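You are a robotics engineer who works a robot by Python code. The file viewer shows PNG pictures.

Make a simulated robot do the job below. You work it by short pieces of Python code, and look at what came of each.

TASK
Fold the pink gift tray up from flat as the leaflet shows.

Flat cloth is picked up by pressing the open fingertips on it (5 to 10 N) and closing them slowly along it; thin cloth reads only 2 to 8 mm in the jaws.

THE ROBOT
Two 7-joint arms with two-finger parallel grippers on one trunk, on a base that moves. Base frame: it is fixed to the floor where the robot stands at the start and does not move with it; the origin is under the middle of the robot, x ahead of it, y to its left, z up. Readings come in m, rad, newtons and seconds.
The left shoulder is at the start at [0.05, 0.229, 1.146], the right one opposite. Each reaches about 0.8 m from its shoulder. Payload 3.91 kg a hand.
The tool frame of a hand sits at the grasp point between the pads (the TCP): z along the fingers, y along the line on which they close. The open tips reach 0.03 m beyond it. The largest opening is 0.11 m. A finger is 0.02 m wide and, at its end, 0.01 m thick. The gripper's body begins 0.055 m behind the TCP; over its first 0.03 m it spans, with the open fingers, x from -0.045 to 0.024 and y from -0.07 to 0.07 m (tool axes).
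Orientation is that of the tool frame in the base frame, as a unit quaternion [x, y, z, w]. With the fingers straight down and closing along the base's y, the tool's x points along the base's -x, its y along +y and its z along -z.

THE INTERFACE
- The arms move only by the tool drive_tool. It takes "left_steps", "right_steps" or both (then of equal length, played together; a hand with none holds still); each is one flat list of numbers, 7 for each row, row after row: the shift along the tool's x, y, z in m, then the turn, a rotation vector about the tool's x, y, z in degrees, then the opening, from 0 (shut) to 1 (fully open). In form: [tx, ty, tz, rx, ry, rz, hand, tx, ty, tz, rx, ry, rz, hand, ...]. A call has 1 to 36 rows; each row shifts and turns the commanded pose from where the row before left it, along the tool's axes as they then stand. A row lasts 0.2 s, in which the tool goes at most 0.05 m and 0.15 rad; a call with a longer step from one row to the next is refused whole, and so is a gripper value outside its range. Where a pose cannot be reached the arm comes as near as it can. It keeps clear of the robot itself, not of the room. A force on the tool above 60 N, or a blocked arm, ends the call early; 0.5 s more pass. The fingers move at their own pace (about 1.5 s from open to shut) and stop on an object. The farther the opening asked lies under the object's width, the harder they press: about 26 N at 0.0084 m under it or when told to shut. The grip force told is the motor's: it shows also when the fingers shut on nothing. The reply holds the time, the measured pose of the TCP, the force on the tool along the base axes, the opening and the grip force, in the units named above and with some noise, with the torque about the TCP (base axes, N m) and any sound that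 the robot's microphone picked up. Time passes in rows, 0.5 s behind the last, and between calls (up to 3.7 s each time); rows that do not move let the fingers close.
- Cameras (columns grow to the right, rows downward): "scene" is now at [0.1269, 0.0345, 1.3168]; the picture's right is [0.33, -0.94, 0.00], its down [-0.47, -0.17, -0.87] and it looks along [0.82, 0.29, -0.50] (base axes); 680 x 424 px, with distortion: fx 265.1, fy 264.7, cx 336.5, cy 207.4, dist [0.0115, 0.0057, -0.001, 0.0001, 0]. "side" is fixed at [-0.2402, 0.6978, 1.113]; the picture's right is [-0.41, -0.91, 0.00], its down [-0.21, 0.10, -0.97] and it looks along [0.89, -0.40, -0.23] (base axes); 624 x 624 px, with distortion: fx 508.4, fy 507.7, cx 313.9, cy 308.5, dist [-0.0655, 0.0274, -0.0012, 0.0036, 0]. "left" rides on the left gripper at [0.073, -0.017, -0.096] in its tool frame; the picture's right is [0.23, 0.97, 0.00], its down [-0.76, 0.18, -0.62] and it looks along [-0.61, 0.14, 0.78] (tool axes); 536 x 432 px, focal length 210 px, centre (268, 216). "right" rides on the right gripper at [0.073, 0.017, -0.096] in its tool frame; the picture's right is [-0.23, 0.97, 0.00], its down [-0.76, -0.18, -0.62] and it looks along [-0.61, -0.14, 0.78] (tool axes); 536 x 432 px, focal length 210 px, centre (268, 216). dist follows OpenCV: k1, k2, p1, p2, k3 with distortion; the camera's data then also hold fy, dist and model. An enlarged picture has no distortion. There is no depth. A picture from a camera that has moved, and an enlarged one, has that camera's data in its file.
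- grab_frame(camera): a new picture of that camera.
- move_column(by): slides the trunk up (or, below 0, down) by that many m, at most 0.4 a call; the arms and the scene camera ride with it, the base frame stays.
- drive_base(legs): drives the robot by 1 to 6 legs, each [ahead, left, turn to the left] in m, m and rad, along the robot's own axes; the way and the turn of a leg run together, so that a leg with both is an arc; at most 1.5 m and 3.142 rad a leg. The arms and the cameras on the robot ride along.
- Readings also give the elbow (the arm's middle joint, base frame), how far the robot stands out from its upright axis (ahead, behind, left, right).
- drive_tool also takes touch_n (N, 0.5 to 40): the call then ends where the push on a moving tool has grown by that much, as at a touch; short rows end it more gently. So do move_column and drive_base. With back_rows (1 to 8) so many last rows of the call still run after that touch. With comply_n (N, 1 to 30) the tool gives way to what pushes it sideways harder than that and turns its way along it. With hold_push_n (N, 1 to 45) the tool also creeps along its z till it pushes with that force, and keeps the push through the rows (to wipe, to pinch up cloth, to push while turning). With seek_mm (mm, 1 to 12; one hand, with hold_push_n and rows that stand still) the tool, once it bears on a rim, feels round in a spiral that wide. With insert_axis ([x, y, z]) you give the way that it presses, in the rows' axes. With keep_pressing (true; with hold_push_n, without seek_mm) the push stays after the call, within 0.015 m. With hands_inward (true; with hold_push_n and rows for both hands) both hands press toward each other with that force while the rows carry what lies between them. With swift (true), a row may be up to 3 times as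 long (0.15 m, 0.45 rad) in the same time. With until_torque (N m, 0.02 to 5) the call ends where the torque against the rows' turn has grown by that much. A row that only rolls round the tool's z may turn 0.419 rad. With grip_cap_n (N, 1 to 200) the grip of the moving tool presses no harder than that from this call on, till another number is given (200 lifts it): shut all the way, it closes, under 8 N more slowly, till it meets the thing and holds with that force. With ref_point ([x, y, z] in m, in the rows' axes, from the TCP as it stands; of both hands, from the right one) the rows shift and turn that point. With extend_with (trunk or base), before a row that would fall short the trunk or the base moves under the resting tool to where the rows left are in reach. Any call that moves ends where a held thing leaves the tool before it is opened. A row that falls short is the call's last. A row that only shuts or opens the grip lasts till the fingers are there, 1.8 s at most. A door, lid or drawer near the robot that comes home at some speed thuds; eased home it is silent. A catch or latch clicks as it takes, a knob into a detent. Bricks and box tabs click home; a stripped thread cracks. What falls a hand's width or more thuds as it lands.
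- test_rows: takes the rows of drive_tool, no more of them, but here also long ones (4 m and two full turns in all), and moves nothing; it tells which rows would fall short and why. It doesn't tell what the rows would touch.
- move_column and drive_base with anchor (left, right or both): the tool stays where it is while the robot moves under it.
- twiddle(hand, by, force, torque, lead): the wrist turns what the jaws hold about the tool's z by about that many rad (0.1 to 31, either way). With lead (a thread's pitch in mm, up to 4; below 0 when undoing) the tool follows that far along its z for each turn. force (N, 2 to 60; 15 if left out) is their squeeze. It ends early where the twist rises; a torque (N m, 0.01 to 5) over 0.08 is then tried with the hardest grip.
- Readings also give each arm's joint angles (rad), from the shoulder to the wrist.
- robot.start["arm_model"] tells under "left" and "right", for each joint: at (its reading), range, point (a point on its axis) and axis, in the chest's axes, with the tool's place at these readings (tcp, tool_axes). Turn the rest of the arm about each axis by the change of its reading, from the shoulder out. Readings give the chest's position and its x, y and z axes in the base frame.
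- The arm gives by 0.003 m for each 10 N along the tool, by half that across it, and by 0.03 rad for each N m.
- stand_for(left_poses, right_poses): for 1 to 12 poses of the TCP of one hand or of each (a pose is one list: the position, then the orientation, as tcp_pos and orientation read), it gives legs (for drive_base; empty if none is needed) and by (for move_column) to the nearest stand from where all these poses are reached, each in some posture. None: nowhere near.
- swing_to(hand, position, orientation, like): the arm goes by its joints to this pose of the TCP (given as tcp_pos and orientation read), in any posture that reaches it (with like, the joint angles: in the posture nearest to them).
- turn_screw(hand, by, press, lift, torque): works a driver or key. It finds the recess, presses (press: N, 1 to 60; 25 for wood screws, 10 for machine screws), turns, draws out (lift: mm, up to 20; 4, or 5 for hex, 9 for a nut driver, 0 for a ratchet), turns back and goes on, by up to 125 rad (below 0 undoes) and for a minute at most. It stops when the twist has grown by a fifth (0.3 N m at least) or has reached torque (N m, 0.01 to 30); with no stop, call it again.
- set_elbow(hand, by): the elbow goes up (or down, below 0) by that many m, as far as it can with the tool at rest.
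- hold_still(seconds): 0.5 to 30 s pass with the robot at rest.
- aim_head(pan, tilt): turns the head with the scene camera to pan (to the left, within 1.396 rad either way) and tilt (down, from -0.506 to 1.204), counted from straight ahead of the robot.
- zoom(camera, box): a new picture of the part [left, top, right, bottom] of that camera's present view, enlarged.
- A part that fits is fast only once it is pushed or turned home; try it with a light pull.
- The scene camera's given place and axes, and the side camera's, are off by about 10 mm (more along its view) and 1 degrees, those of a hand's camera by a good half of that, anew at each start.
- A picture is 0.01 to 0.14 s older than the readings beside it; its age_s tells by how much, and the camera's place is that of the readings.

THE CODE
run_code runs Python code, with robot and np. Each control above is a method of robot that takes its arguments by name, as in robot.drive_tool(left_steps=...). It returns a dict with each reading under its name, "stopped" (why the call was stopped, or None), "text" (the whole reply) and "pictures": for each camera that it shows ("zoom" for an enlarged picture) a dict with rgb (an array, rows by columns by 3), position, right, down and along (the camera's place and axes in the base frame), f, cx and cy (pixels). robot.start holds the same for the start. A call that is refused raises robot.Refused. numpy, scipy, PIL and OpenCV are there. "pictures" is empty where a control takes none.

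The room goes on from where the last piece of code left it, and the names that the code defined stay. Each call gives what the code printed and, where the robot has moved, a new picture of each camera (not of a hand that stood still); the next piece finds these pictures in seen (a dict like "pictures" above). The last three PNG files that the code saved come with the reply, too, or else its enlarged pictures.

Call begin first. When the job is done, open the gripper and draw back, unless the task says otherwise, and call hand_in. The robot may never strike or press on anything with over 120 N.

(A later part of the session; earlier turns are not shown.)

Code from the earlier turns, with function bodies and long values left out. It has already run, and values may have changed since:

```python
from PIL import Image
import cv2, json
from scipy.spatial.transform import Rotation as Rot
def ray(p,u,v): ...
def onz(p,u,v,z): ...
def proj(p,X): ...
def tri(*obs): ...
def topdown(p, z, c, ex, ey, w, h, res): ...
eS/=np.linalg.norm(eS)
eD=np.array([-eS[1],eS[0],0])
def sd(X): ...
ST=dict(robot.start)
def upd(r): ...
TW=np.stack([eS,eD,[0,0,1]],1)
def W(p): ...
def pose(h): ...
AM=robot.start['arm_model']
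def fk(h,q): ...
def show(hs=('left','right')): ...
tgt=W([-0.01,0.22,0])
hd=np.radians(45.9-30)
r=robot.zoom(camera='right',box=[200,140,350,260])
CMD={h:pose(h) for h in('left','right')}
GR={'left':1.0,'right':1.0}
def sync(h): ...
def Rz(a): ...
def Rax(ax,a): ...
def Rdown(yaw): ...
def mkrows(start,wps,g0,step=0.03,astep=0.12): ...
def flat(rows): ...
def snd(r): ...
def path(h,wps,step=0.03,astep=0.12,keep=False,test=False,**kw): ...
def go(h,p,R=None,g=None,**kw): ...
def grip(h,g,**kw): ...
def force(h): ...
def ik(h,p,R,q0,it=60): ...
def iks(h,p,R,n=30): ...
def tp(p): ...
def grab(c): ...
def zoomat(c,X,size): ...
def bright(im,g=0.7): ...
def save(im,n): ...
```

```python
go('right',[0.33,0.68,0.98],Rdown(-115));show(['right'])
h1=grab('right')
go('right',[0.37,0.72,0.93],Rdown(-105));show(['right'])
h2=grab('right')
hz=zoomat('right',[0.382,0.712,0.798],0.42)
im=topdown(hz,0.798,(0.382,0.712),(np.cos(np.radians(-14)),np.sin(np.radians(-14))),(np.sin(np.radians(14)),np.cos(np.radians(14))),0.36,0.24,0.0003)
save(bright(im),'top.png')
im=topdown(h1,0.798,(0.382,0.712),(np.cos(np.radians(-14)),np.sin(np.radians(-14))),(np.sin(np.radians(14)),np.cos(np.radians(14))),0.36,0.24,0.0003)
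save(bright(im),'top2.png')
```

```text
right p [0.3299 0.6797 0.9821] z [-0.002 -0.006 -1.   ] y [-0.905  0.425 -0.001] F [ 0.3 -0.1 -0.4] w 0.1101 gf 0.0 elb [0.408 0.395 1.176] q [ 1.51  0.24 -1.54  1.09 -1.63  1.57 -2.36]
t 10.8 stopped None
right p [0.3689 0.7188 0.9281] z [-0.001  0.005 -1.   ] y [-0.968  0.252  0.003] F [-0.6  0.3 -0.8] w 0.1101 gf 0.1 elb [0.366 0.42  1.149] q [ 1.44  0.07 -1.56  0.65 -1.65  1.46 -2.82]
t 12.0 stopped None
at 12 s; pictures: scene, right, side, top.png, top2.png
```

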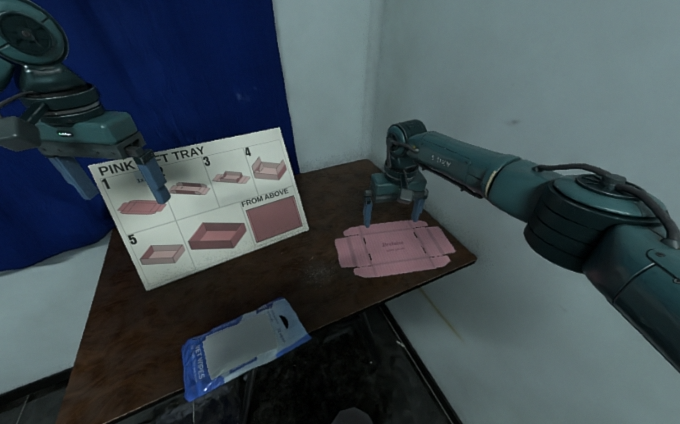

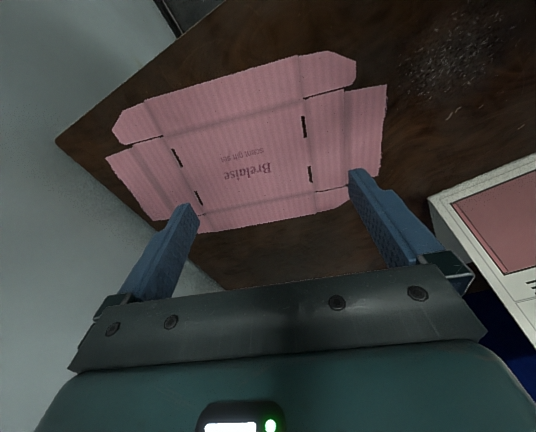

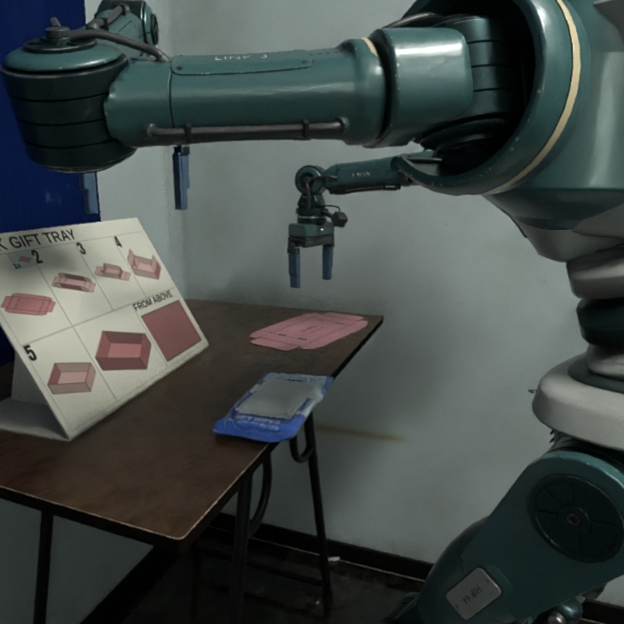

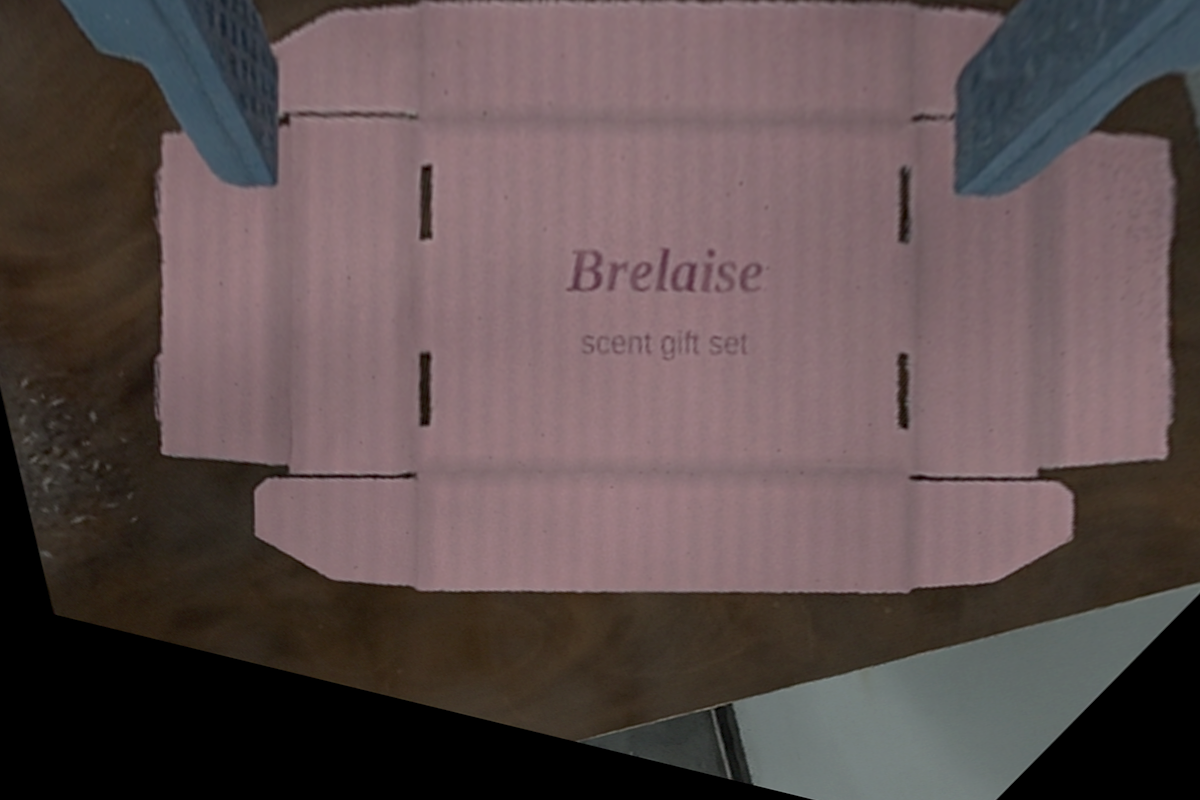

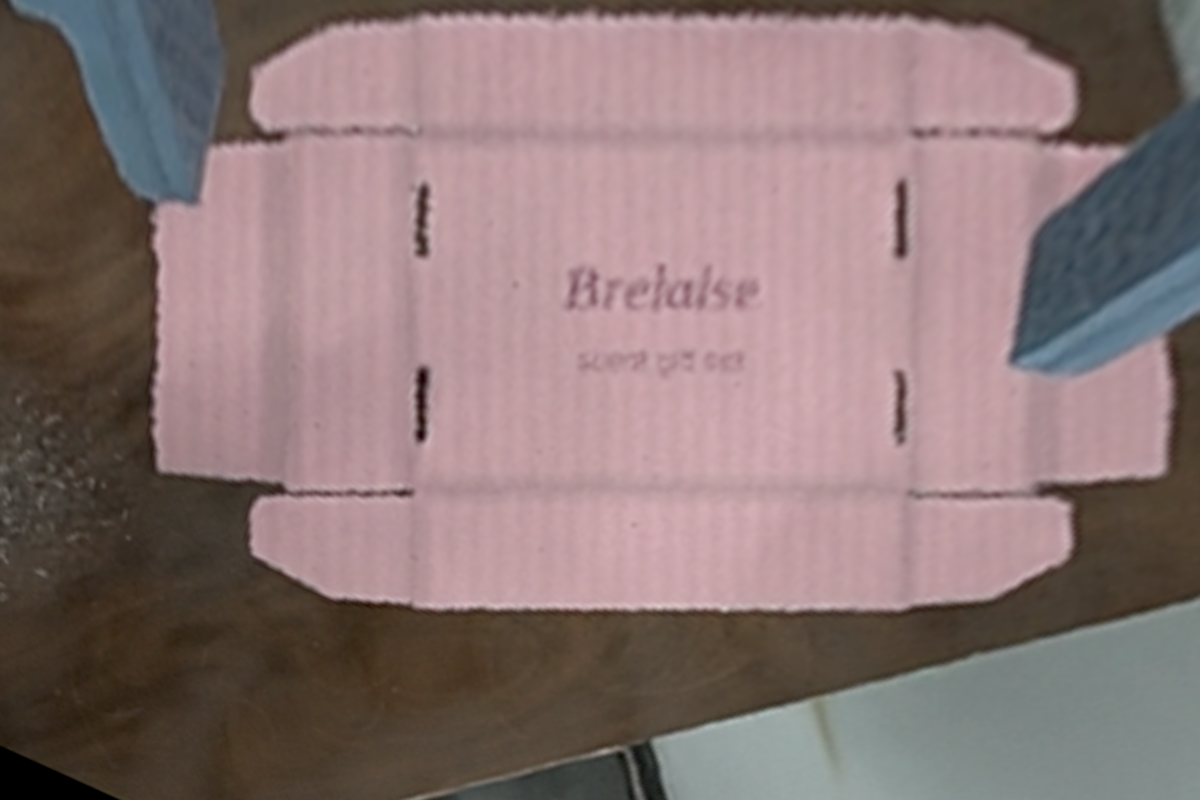

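```python
go('right',[0.33,0.62,0.97],Rdown(-125))
go('left',[0.08,0.64,1.0],Rdown(-120),test=True)
go('left',[0.08,0.64,1.0],Rdown(-120));show()
hd=ST['robot x, y, heading'][2];v=W([0,0.085,0])
r=upd(robot.drive_base(legs=[[v[0]*np.cos(hd)+v[1]*np.sin(hd),-v[0]*np.sin(hd)+v[1]*np.cos(hd),0]]))
r=upd(robot.aim_head(pan=-0.1,tilt=0.85))
print(r['text']);show()
```

```text
every row is in reach
left p [0.0813 0.6378 0.9996] z [-0.006  0.002 -1.   ] y [-0.868  0.497  0.006] F [0.2 0.5 0.7] w 0.1099 gf 0.0 elb [-0.21   0.681  1.134] q [ 1.3   0.65 -1.28  1.96  1.42 -1.78  1.26]
right p [0.3288 0.6212 0.9685] z [ 0.002 -0.001 -1.   ] y [-0.817  0.577 -0.002] F [ 0.1 -0.2  0.3] w 0.1101 gf 0.1 elb [0.454 0.351 1.167] q [ 1.48  0.44 -1.55  1.45 -1.65  1.55 -2.03]
t 15.4 stopped None
t: 17.9
left_tcp_pos: [0.5599, 0.4637, 0.9991]
left_orientation: [-0.14, 0.99, 0.002, 0.0]
left_contact_force: [0.1, -0.2, -0.4]
left_ft_torque: [0.03, 0.03, -0.02]
left_grip_width: 0.1099
left_grasp_force: 0.1
left_joint angles: [1.302, 0.649, -1.274, 1.963, 1.421, -1.775, 1.26]
left_elbow: [0.3792, 0.6975, 1.1307]
right_tcp_pos: [0.7255, 0.278, 0.9692]
right_orientation: [-0.092, 0.996, -0.001, 0.0]
right_contact_force: [-0.5, 0.3, 0.1]
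right_ft_torque: [0.03, 0.0, -0.02]
right_grip_width: 0.1101
right_grasp_force: 0.1
right_joint angles: [1.478, 0.436, -1.548, 1.449, -1.651, 1.546, -2.028]
right_elbow: [0.6273, -0.007, 1.1689]
trunk travel left (down, up): [-0.414, 0.089]
robot x, y, heading: [0.2019, 0.2234, 0.287]
stands out: [0.561, 0.295, 0.467, 0.403]
chest position: [0.206, 0.2262, 1.1948]
chest axes: [[0.959, 0.2834, 0.0], [-0.2834, 0.959, 0.0], [0.0, 0.0, 1.0]]
head pan, tilt: [-0.099, 0.848]
left p [0.0793 0.7226 0.9991] z [-0.003  0.002 -1.   ] y [-0.868  0.497  0.004] F [ 0.2 -0.1 -0.4] w 0.1099 gf 0.1 elb [-0.213  0.765  1.131] q [ 1.3   0.65 -1.27  1.96  1.42 -1.78  1.26]
right p [0.3274 0.7046 0.9692] z [ 0.002 -0.001 -1.   ] y [-0.816  0.578 -0.002] F [-0.6 -0.1  0.1] w 0.1101 gf 0.1 elb [0.455 0.432 1.169] q [ 1.48  0.44 -1.55  1.45 -1.65  1.55 -2.03]
t 17.9 stopped None
at 18 s; pictures: scene, right, left, side
```

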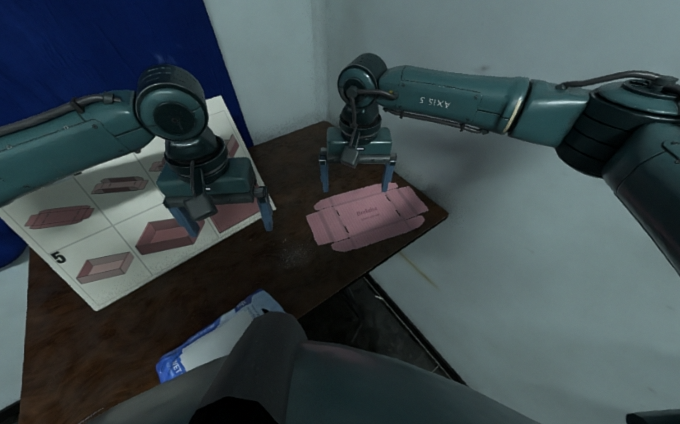

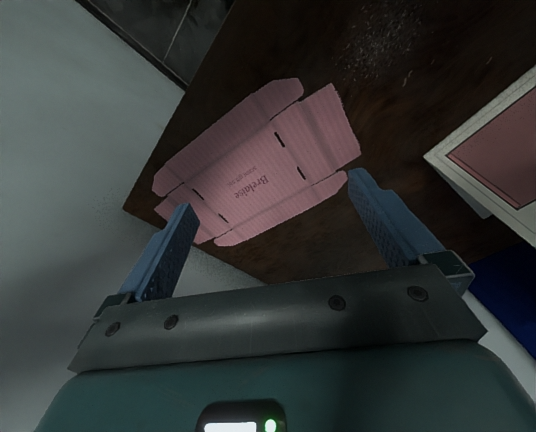

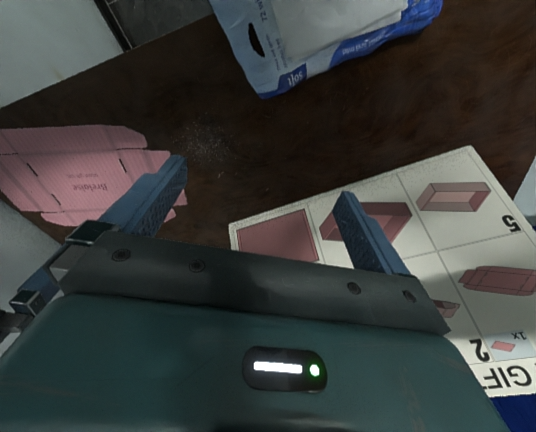

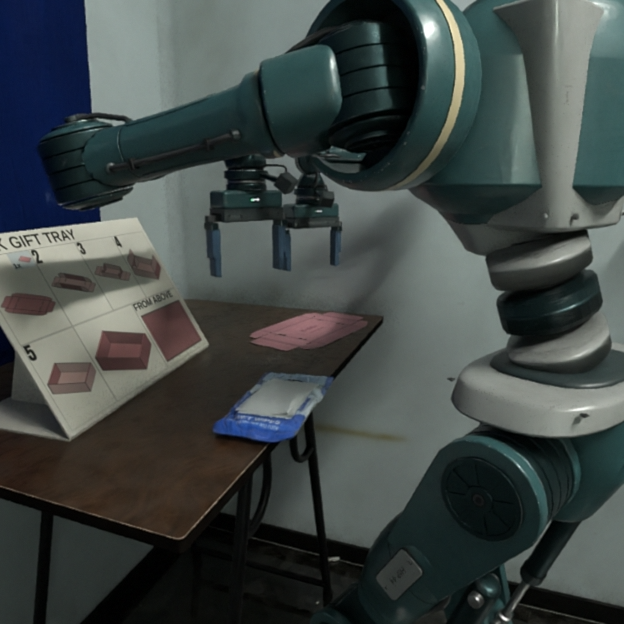

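```python
CAL=[]
BC=np.array([0.405,0.735,0.798])
def calshot(h):
    upd(robot.hold_still(seconds=0.5))
    z=zoomat(h,BC,0.45);CAL.append((h,z,pose(h)));return z
go('left',[0.02,0.66,1.02],Rdown(-120))
calshot('right')
for p,y in [([0.39,0.75,0.98],-110),([0.39,0.73,0.97],-150),([0.39,0.73,0.97],-195),([0.37,0.73,1.0],-240),([0.37,0.70,0.98],-280)]:
    go('right',p,Rdown(y));show(['right']);calshot('right')
save(np.vstack([np.hstack([c[1]['rgb'][:430,:530] for c in CAL[:3]]),np.hstack([c[1]['rgb'][:430,:530] for c in CAL[3:6]])]),'a.png')
```

```text
right p [0.3877 0.7497 0.9795] z [ 0.003  0.001 -1.   ] y [-0.94   0.34  -0.002] F [ 0.7 -0.7  0.3] w 0.1101 gf 0.0 elb [0.441 0.452 1.178] q [ 1.5   0.35 -1.54  1.09 -1.63  1.55 -2.57]
t 20.5 stopped None
right p [0.3922 0.7294 0.9687] z [-0.006  0.001 -1.   ] y [-0.496  0.868  0.003] F [-0.9 -0.1 -0.5] w 0.1101 gf 0.1 elb [0.451 0.435 1.17 ] q [ 1.48  0.42 -1.53  1.2  -1.65  1.54 -1.83]
t 22.7 stopped None
right p [0.3904 0.7315 0.9715] z [-0.     0.002 -1.   ] y [0.264 0.964 0.002] F [-0.1  0.1 -0.2] w 0.1101 gf 0.0 elb [0.452 0.437 1.171] q [ 1.47  0.42 -1.51  1.2  -1.66  1.55 -1.04]
t 24.9 stopped None
right p [0.3705 0.7291 1.001 ] z [ 0.002 -0.    -1.   ] y [0.87  0.493 0.002] F [-0.6  0.2  0. ] w 0.1101 gf 0.1 elb [0.449 0.44  1.179] q [ 1.5   0.4  -1.48  1.25 -1.65  1.62 -0.19]
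t 27.2 stopped None
right p [0.3699 0.7003 0.9792] z [-0.003 -0.005 -1.   ] y [ 0.985 -0.17  -0.002] F [-0.6 -0.7 -0.5] w 0.1101 gf 0.2 elb [0.464 0.418 1.165] q [ 1.45  0.5  -1.47  1.4  -1.68  1.6   0.56]
t 29.3 stopped None
at 30 s; pictures: scene, right, left, side, a.png
```

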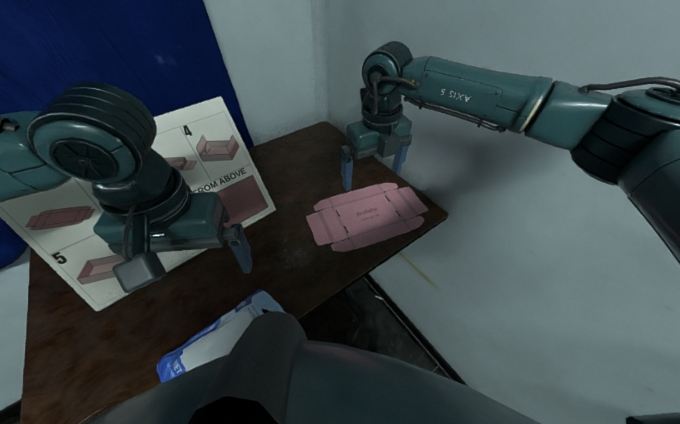

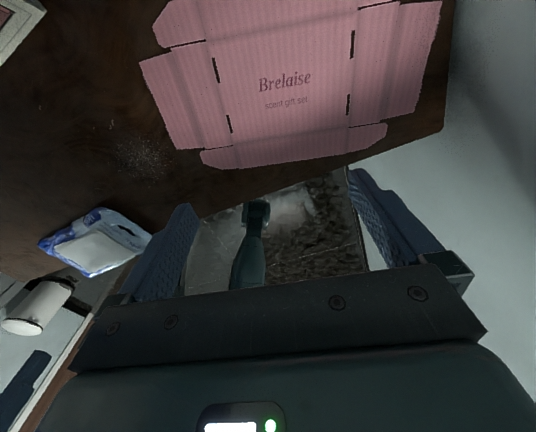

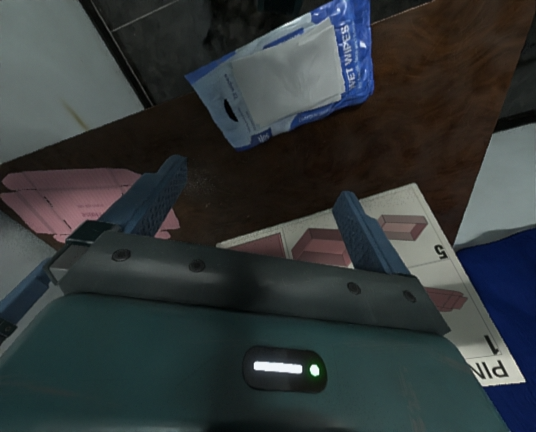

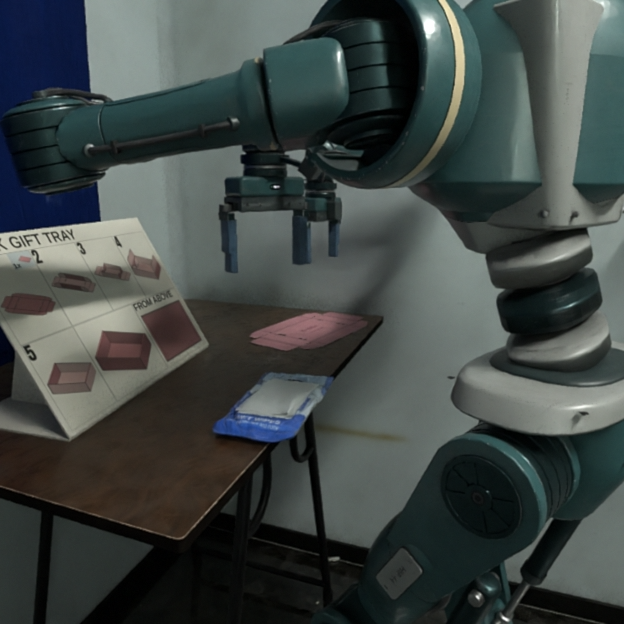

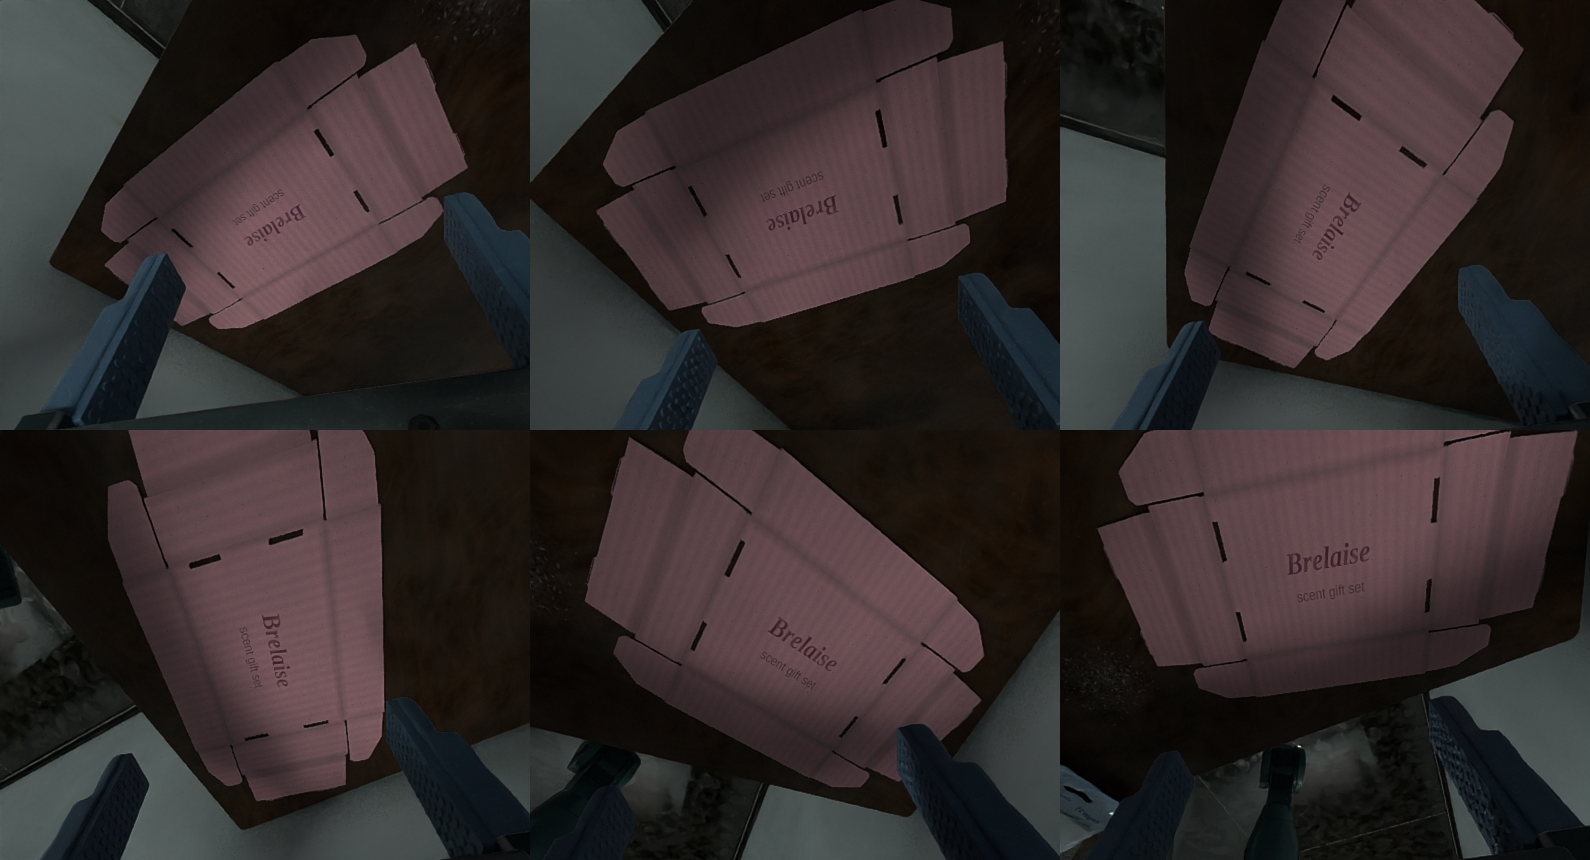

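```python
go('right',[0.39,0.735,0.90],Rdown(-195),0.0);grip('right',0)
go('right',[0.39,0.735,0.845],Rdown(-195))
def touch(h,dz=0.03,n=2.5,step=0.002):
    p,R=pose(h);r=go(h,p-[0,0,dz],R,step=step,touch_n=n)
    upd(robot.hold_still(seconds=0.6));p,R=pose(h);f=force(h);print('touch',p,'F',f.round(2),'z0',round(p[2]+0*f[2],4));return p,f
upd(robot.hold_still(seconds=0.6));print(force('right'))
touch('right');print(ST['text'])
za=zoomat('side',pose('right')[0]-[0,0,0.02],0.2);zb=zoomat('right',pose('right')[0]-[0,0,0.03],0.08)
go('right',[0.39,0.735,0.845],Rdown(-195))
go('right',[0.26,0.64,0.845],Rdown(-195))
touch('right')
zc=zoomat('side',pose('right')[0]-[0,0,0.02],0.2)
go('right',[0.26,0.64,0.86],Rdown(-195))
```

```text
[-0.5026 -0.4872  0.4   ]
touch [0.3893 0.7344 0.8167] F [ 0.77 -0.22  0.6 ] z0 0.8167
t: 38.4
left_tcp_pos: [0.4732, 0.4603, 1.0186]
left_orientation: [-0.14, 0.99, 0.002, 0.0]
left_contact_force: [-0.3, -0.3, 0.6]
left_mean force: [-0.01, 0.05, 0.02]
left_ft_torque: [0.04, 0.02, -0.01]
left_grip_width: 0.1099
left_grasp_force: 0.1
left_joint angles: [1.337, 0.801, -1.276, 2.3, 1.532, -1.775, 1.464]
left_elbow: [0.3442, 0.7231, 1.1482]
right_tcp_pos: [0.7907, 0.2563, 0.8167]
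right_orientation: [0.492, 0.87, 0.002, 0.002]
right_contact_force: [0.4, -0.7, 0.6]
right_mean force: [0.36, -0.04, 0.3]
right_ft_torque: [0.0, -0.01, 0.02]
right_grip_width: 0.0
right_grasp_force: 20.6
right_joint angles: [1.232, 0.3, -1.6, 0.944, -1.768, 1.274, -1.143]
right_elbow: [0.6097, 0.0303, 1.0945]
trunk travel left (down, up): [-0.414, 0.089]
robot x, y, heading: [0.2019, 0.2234, 0.287]
stands out: [0.631, 0.295, 0.504, 0.364]
chest position: [0.2047, 0.2267, 1.196]
chest axes: [[0.959, 0.2834, 0.0], [-0.2834, 0.959, 0.0], [0.0, 0.0, 1.0]]
head pan, tilt: [-0.099, 0.848]
touch [0.2619 0.6393 0.8139] F [-0.78  0.08 -1.2 ] z0 0.8139
at 45 s; pictures: scene, right, side, 068_zoom.png, 070_zoom.png, 076_zoom.png
```

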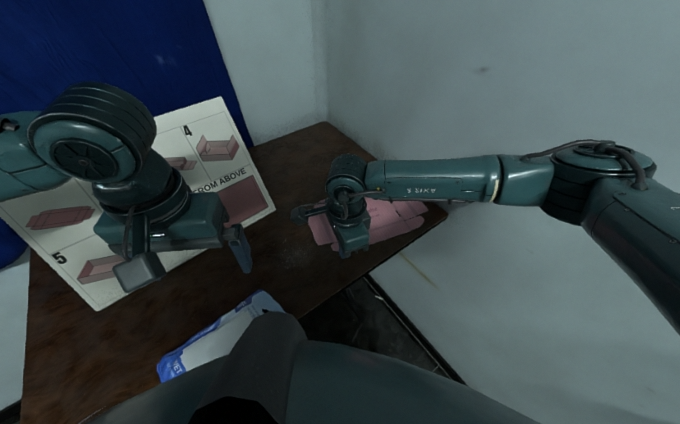

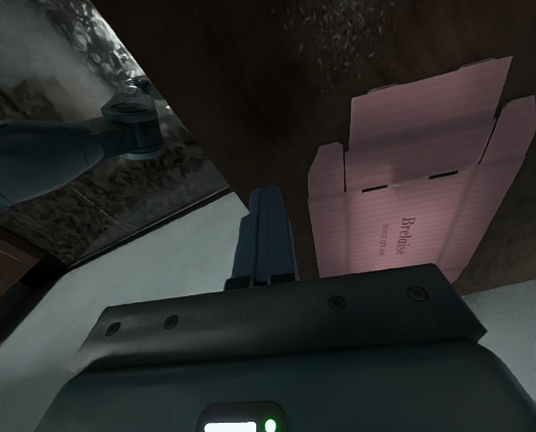

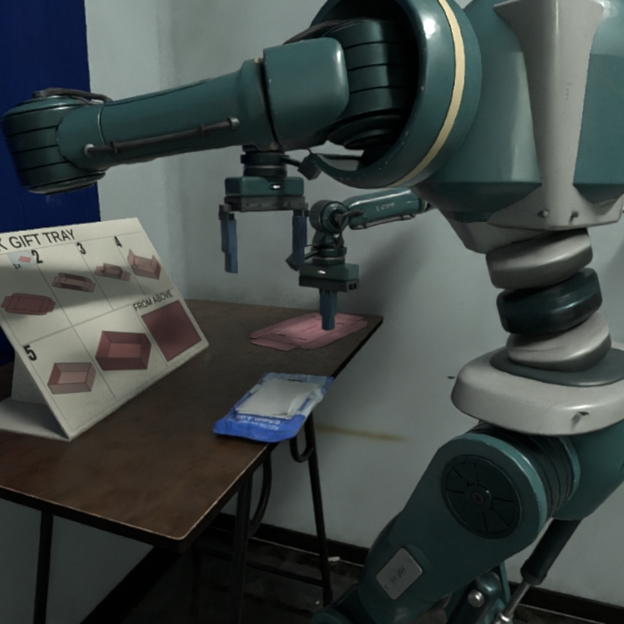

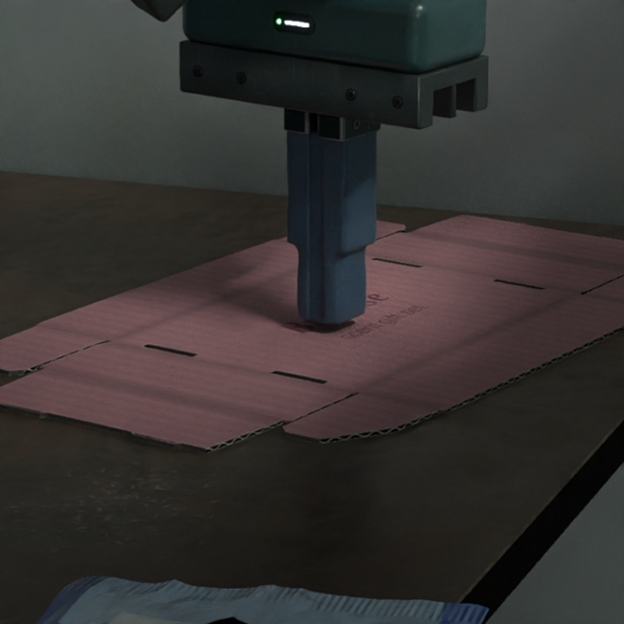

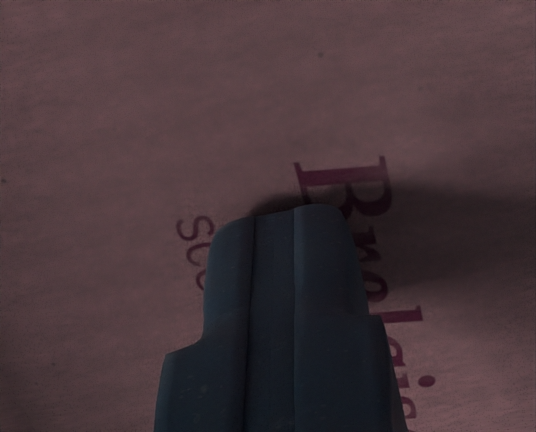

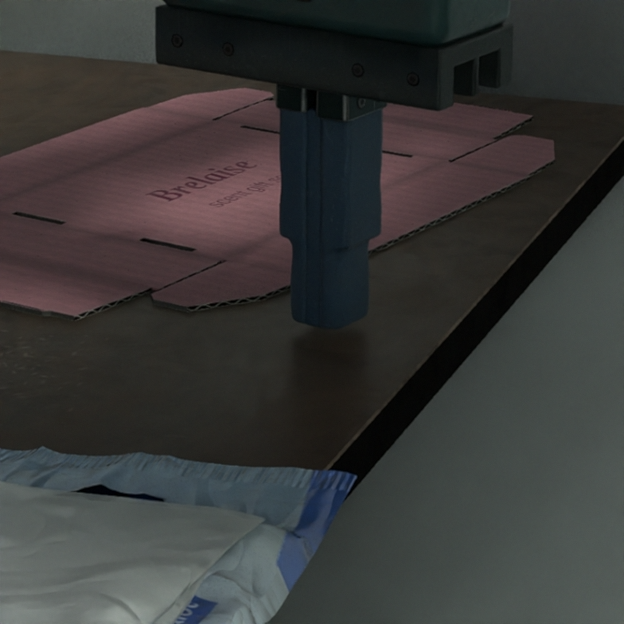

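```python
def mforce(h,s=0.6):
    upd(robot.hold_still(seconds=s));return TW.T@np.array(ST[h+'_mean force'])
def touch(h,dz=0.03,n=2.5,step=0.002):
    p,R=pose(h);r=go(h,p-[0,0,dz],R,step=step,touch_n=n)
    f=mforce(h);p,R=pose(h);print('touch',p,'F',f.round(2));return p,f
go('right',[0.26,0.64,0.82],Rdown(-195))
touch('right')
zc=zoomat('side',pose('right')[0]-[0,0,0.02],0.2)
go('right',[0.26,0.64,0.835],Rdown(-195))
go('right',[0.39,0.735,0.835],Rdown(-195))
go('right',[0.39,0.735,0.82],Rdown(-195))
touch('right')
za=zoomat('side',pose('right')[0]-[0,0,0.02],0.2);zb=zoomat('right',pose('right')[0]-[0,0,0.03],0.08)
TOUCH=(za,zb,pose('right'))
go('right',[0.39,0.735,0.85],Rdown(-195))
```

```text
>> stopped in row 7 (right hand): the force on the tool changed by as much as was asked; the commanded pose now lies on the row's line, as far along as the tool got
STOP stopped in row 7 (right hand): the force on the tool changed by as much as was asked; the commanded pose now lies on the row's line, as far along as the tool got
touch [0.2592 0.6396 0.8093] F [-0.58  0.15  0.12]
  >> stopped in row 6 (right hand): the force on the tool changed by as much as was asked; the commanded pose now lies on the row's line, as far along as the tool got
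STOP stopped in row 6 (right hand): the force on the tool changed by as much as was asked; the commanded pose now lies on the row's line, as far along as the tool got
touch [0.3917 0.7338 0.8107] F [ 0.08 -0.13 -0.1 ]
at 55 s; pictures: scene, right, side, 083_zoom.png, 090_zoom.png, 092_zoom.png
```

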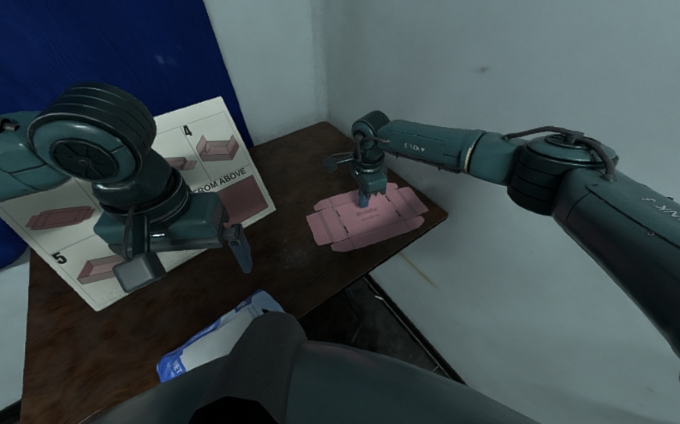

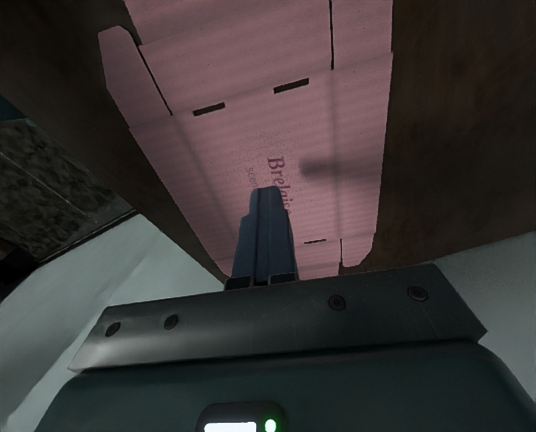

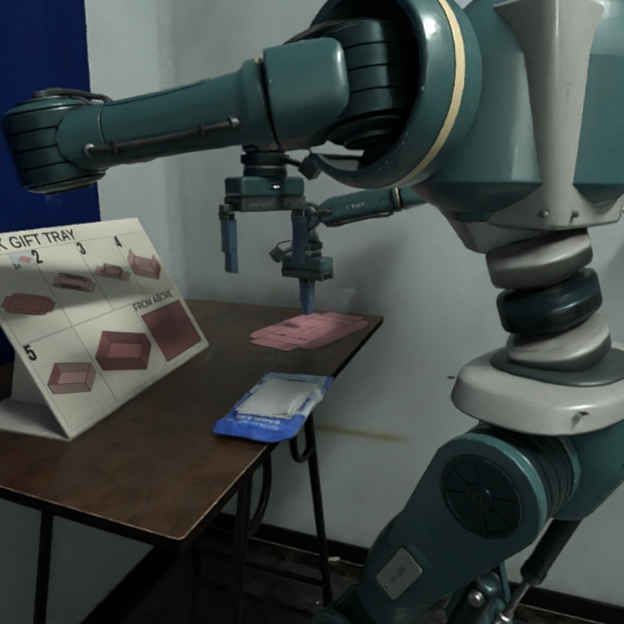

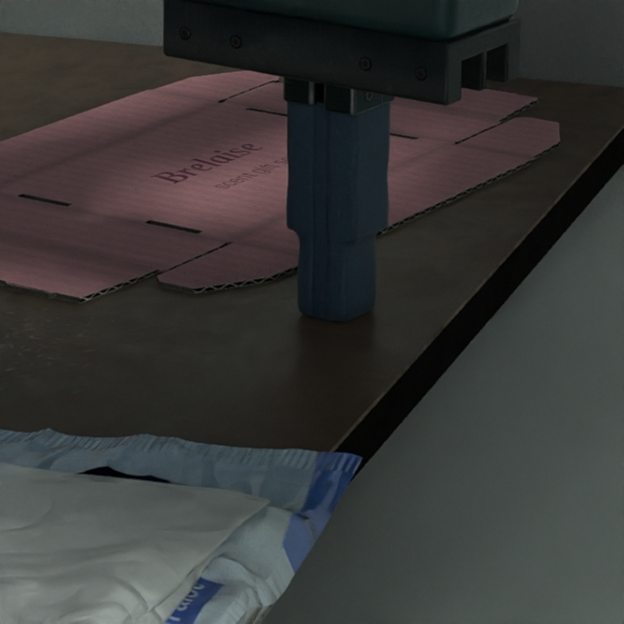

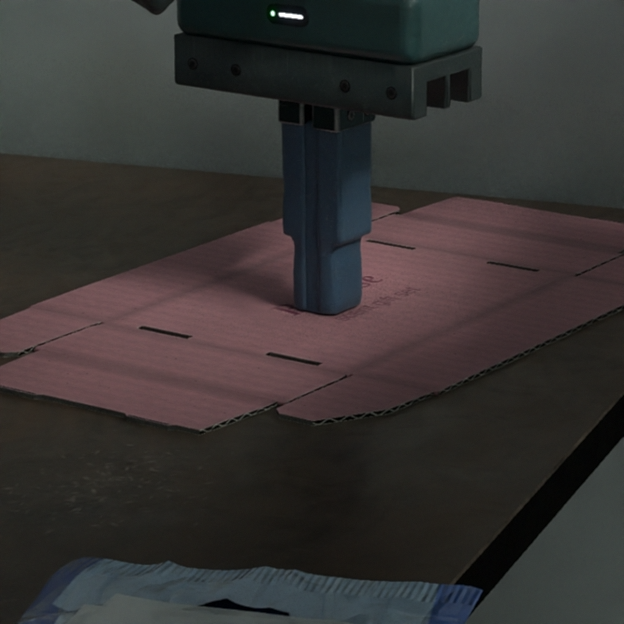

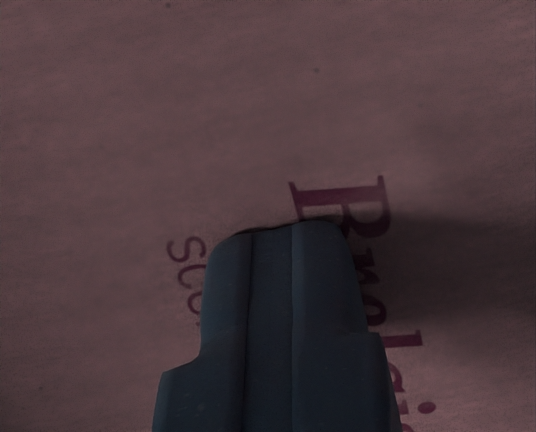

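```python
from scipy.optimize import least_squares
from scipy import ndimage as ndi
def pinkness(im):
    f=im.astype(float)+4; return (f[...,0]+f[...,2]*0.3-1.3*f[...,1])/ (f.sum(2)/3)
def pinkmask(im):
    f=cv2.GaussianBlur(im,(0,0),0.7).astype(float)
    return (f[...,0]>1.22*f[...,1])&(f[...,2]>0.97*f[...,1])&(f[...,0]>48)
def slots(p):
    im=p['rgb'];m=pinkmask(im);fill=ndi.binary_fill_holes(m)
    R=cv2.GaussianBlur(im,(0,0),0.6)[...,0].astype(float);bg=ndi.median_filter(R,21)
    dark=(R<0.6*bg)&ndi.binary_erosion(fill,iterations=1)
    lab,n=ndi.label(dark);out=[]
    for i in range(1,n+1):
        yy,xx=np.nonzero(lab==i)
        if len(yy)>25: out.append((xx.mean(),yy.mean(),len(yy)))
    return out
a=np.radians(-14);ex=np.array([np.cos(a),np.sin(a),0]);ey=np.array([-np.sin(a),np.cos(a),0])
S0=[np.array([0.408,0.7375,0.798])+sx*0.0714*ex+sy*0.028*ey for sx in(-1,1) for sy in(-1,1)]
OBS=[]
for h,p,ps in CAL:
    sl=np.array(slots(p));o=[]
    for X in S0:
        uv=proj(p,X)[0];dd=np.linalg.norm(sl[:,:2]-uv,axis=1);j=dd.argmin();o.append(sl[j,:2]);
    print(np.round(o).tolist());OBS.append(np.array(o))
def corr(p,x):
    q=dict(p);C=np.stack([p['right'],p['down'],p['along']],1)
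    q['position']=p['position']+C@x[:3];C=C@Rot.from_rotvec(x[3:6]).as_matrix()
    q['right'],q['down'],q['along']=C.T;return q
def slotpts(y):
    a=y[3];ex=np.array([np.cos(a),np.sin(a),0]);ey=np.array([-np.sin(a),np.cos(a),0])
    return np.array([y[:3]+sx*y[4]*ex+sy*y[5]*ey for sx in(-1,1) for sy in(-1,1)])
def res(x):
    r=[(proj(corr(p,x[:6]),slotpts(x[6:]))-o).ravel() for (h,p,ps),o in zip(CAL,OBS)]
    return np.r_[np.concatenate(r),x[:3]/0.005,x[3:6]/0.01]
s=least_squares(res,np.r_[np.zeros(6),0.408,0.7375,0.79,a,0.0714,0.028],x_scale=0.01)
print(s.x,np.degrees(s.x[9]));print(s.fun.round(1));print(np.sqrt(np.diag(np.linalg.inv(s.jac.T@s.jac))))
P=[]
for i in range(6):
    upd(robot.hold_still(seconds=0.5));P.append(np.r_[pose('right')[0],pose('right')[1][:,2]])
print(np.array(P))
```

```text
[[323.0, 142.0], [361.0, 201.0], [181.0, 238.0], [225.0, 280.0]]
[[351.0, 128.0], [368.0, 209.0], [203.0, 266.0], [203.0, 266.0]]
[[286.0, 108.0], [352.0, 156.0], [253.0, 306.0], [253.0, 306.0]]
[[204.0, 131.0], [285.0, 107.0], [315.0, 294.0], [315.0, 294.0]]
[[168.0, 206.0], [204.0, 128.0], [364.0, 241.0], [364.0, 241.0]]
[[181.0, 196.0], [159.0, 111.0], [375.0, 70.0], [375.0, 70.0]]
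[-0.     -0.0082 -0.0075  0.0061  0.0375 -0.067   0.4134  0.7524  0.7585 -0.0129  0.0839  0.019 ] -0.7390118532320364
[  0.6   6.8  -8.6 -20.4  21.1  22.2   5.6   1.   -1.3  21.6  -1.  -14.6 -16.4 -21.2   7.7  11.2  12.8  15.8 -10.1 -12.  -21.7  -7.9  11.8   3.6  19.5  -4.4
 -16.2  -3.4 -20.5   5.9  14.4  -6.5   8.2 -16.8 -13.5  10.4 -15.5  22.3   9.  -17.1   1.4 -19.2   3.7  16.6   5.7  35.4   2.6 -27.3  -0.   -1.6  -1.5   0.6
   3.7  -6.7]
[0.0019 0.0034 0.004  0.0056 0.0055 0.0059 0.0004 0.0004 0.0056 0.0062 0.0006 0.0002]
[[ 0.3886  0.7379  0.8515  0.0029 -0.0034 -1.    ]
 [ 0.3884  0.7379  0.8514  0.0029 -0.0034 -1.    ]
 [ 0.3884  0.7379  0.8514  0.0029 -0.0034 -1.    ]
 [ 0.3885  0.7379  0.8514  0.0029 -0.0034 -1.    ]
 [ 0.3885  0.7379  0.8514  0.0029 -0.0034 -1.    ]
 [ 0.3885  0.7379  0.8514  0.0029 -0.0034 -1.    ]]
at 58 s; pictures: scene, side
```

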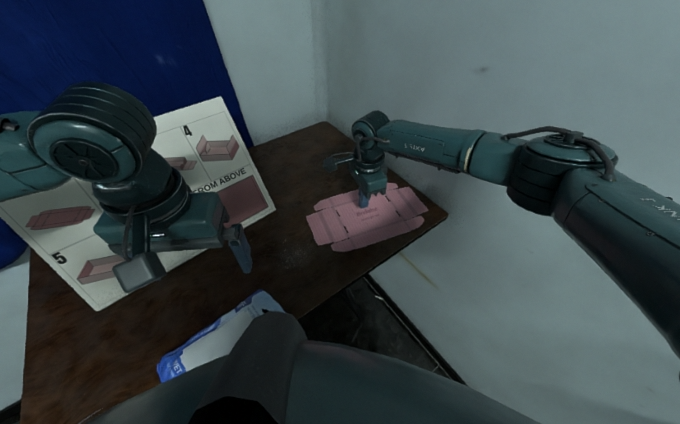

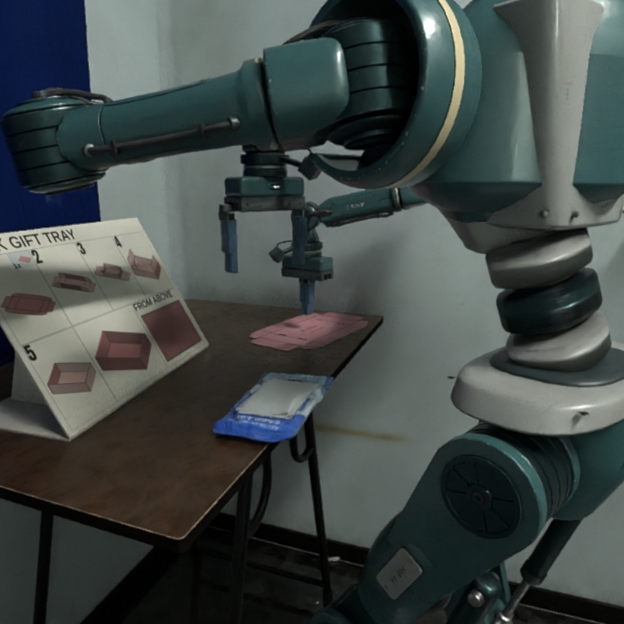

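```python
from scipy.optimize import linear_sum_assignment
S0=slotpts(np.array([0.405,0.745,0.781,a,0.076,0.030]))
OBS=[]
for h,p,ps in CAL:
    sl=np.array(slots(p));uv=proj(p,S0)
    D=np.linalg.norm(uv[:,None]-sl[None,:,:2],axis=2);i,j=linear_sum_assignment(D**2)
    o=sl[j,:2];print(np.round(o).tolist(),D[i,j].round());OBS.append(o)
s=least_squares(res,np.r_[np.zeros(6),0.408,0.7375,0.79,a,0.0714,0.028],x_scale=0.01)
print(s.x,np.degrees(s.x[9]));print(s.fun.round(1));print(np.sqrt(np.diag(np.linalg.inv(s.jac.T@s.jac))))
```

```text
[[323.0, 142.0], [361.0, 201.0], [181.0, 238.0], [225.0, 280.0]] [14. 13. 12. 12.]
[[351.0, 128.0], [368.0, 209.0], [203.0, 266.0]] [10.  9.  9.]
[[286.0, 108.0], [411.0, 137.0], [253.0, 306.0], [352.0, 156.0]] [ 22.  42.  58. 166.]
[[204.0, 131.0], [285.0, 107.0], [315.0, 294.0], [347.0, 304.0]] [29. 33. 51. 33.]
[[168.0, 206.0], [204.0, 128.0], [364.0, 241.0], [400.0, 219.0]] [26. 34. 56. 31.]
[[181.0, 196.0], [159.0, 111.0], [375.0, 70.0]] [23. 32. 34.]
Traceback (most recent call last):
  File "code16", line 9, in <module>
    s=least_squares(res,np.r_[np.zeros(6),0.408,0.7375,0.79,a,0.0714,0.028],x_scale=0.01)
  File "code15", line 34, in res
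    r=[(proj(corr(p,x[:6]),slotpts(x[6:]))-o).ravel() for (h,p,ps),o in zip(CAL,OBS)]
        ~~~~~~~~~~~~~~~~~~~~~~~~~~~~~~~~~~^~
ValueError: operands could not be broadcast together with shapes (4,2) (3,2)
at 58 s; pictures: none, as the robot has not moved
```

```python
def refine(p,uv,rad=24):
    R=cv2.GaussianBlur(p['rgb'],(0,0),0.5)[...,0].astype(float)
    u,v=int(round(uv[0])),int(round(uv[1]));y0=max(0,v-rad);x0=max(0,u-rad);sub=R[y0:v+rad+1,x0:u+rad+1]
    bg=np.median(sub);lab,n=ndi.label(sub<0.68*bg,np.ones((3,3)))
    yy,xx=np.nonzero(lab);k=np.argmin((yy+y0-uv[1])**2+(xx+x0-uv[0])**2);m=ndi.binary_dilation(lab==lab[yy[k],xx[k]])
    w=np.clip(bg-sub,0,None)*m;Y,X=np.indices(sub.shape)
    return np.array([(w*X).sum()/w.sum()+x0,(w*Y).sum()/w.sum()+y0])
seeds=[[(323,142),(361,201),(181,238),(225,280)],[(351,128),(368,209),(167,201),(203,266)],[(286,108),(352,156),(198,278),(253,306)],[(204,131),(285,107),(257,307),(315,294)],[(168,206),(204,128),(319,297),(364,241)],[(181,196),(159,111),(368,165),(375,70)]]
OBS=[np.array([refine(c[1],uv) for uv in sdd]) for c,sdd in zip(CAL,seeds)]
print([np.abs(o-np.array(q)).max().round(1) for o,q in zip(OBS,seeds)])
s=least_squares(res,np.r_[np.zeros(6),0.408,0.7375,0.79,a,0.0714,0.028],x_scale=0.01)
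print(s.x,np.degrees(s.x[9]));print(s.fun.round(1));print(np.sqrt(np.diag(np.linalg.inv(s.jac.T@s.jac))))
```

```text
[np.float64(1.3), np.float64(0.9), np.float64(2.1), np.float64(1.5), np.float64(1.2), np.float64(1.8)]
[ 0.0021 -0.0052 -0.0038  0.0069 -0.0037 -0.0027  0.4073  0.7348  0.7833 -0.2478  0.0759  0.0297] -14.195198034082377
[ 0.  -0.2  0.   0.2  1.   0.3  0.2 -0.2 -1.2 -0.1 -1.   0.2 -0.7 -0.6 -0.6  0.1  0.4  0.   0.6  0.5  1.6  0.   0.5  0.  -0.2 -0.9  0.1 -0.8  0.2 -0.1  0.3
 -0.1 -0.6  0.3 -0.7  0.4 -0.7  0.4 -0.9  0.6  0.4  0.3  0.5 -0.2  0.5 -0.2  0.6  0.1  0.4 -1.  -0.8  0.7 -0.4 -0.3]
[0.0017 0.0033 0.004  0.0058 0.0054 0.0055 0.0003 0.0003 0.0054 0.0058 0.0005 0.0003]
at 58 s; pictures: none, as the robot has not moved
```

```python
ZB=0.7812
def res2(x): return np.r_[res(x),(x[8]-ZB)/0.0002]
s=least_squares(res2,s.x,x_scale=0.01);print(s.x)
CX={'right':s.x[:6].copy()};B0=s.x[6:].copy()
a=B0[3];ex=np.array([np.cos(a),np.sin(a),0]);ey=np.array([-np.sin(a),np.cos(a),0])
ims=[topdown(corr(c[1],CX['right']),ZB,B0[:2],ex,ey,0.36,0.22,0.00025) for c in CAL]
def gridim(im,res,stepmm=10):
    im=np.ascontiguousarray(im).copy();h,w=im.shape[:2]
    for k in range(-30,31):
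        x=int(round(w/2+k*stepmm/1000/res));y=int(round(h/2-k*stepmm/1000/res))
        if 0<=x<w: cv2.line(im,(x,0),(x,12),(255,255,0),1);cv2.putText(im,str(k*stepmm),(x-10,24),0,0.33,(255,255,0),1)
        if 0<=y<h: cv2.line(im,(0,y),(12,y),(255,255,0),1);cv2.putText(im,str(k*stepmm),(14,y+4),0,0.33,(255,255,0),1)
    return im
save(gridim(bright(ims[1],0.6),0.00025),'top.png');save(gridim(bright(ims[4],0.6),0.00025),'top2.png')
zz=robot.zoom(camera='side',box=[255,275,359,379])
```

```text
[ 0.0021 -0.0063 -0.0024  0.0074 -0.0037 -0.0028  0.4073  0.7348  0.7812 -0.2477  0.0759  0.0297]
at 58 s; pictures: top.png, top2.png
```

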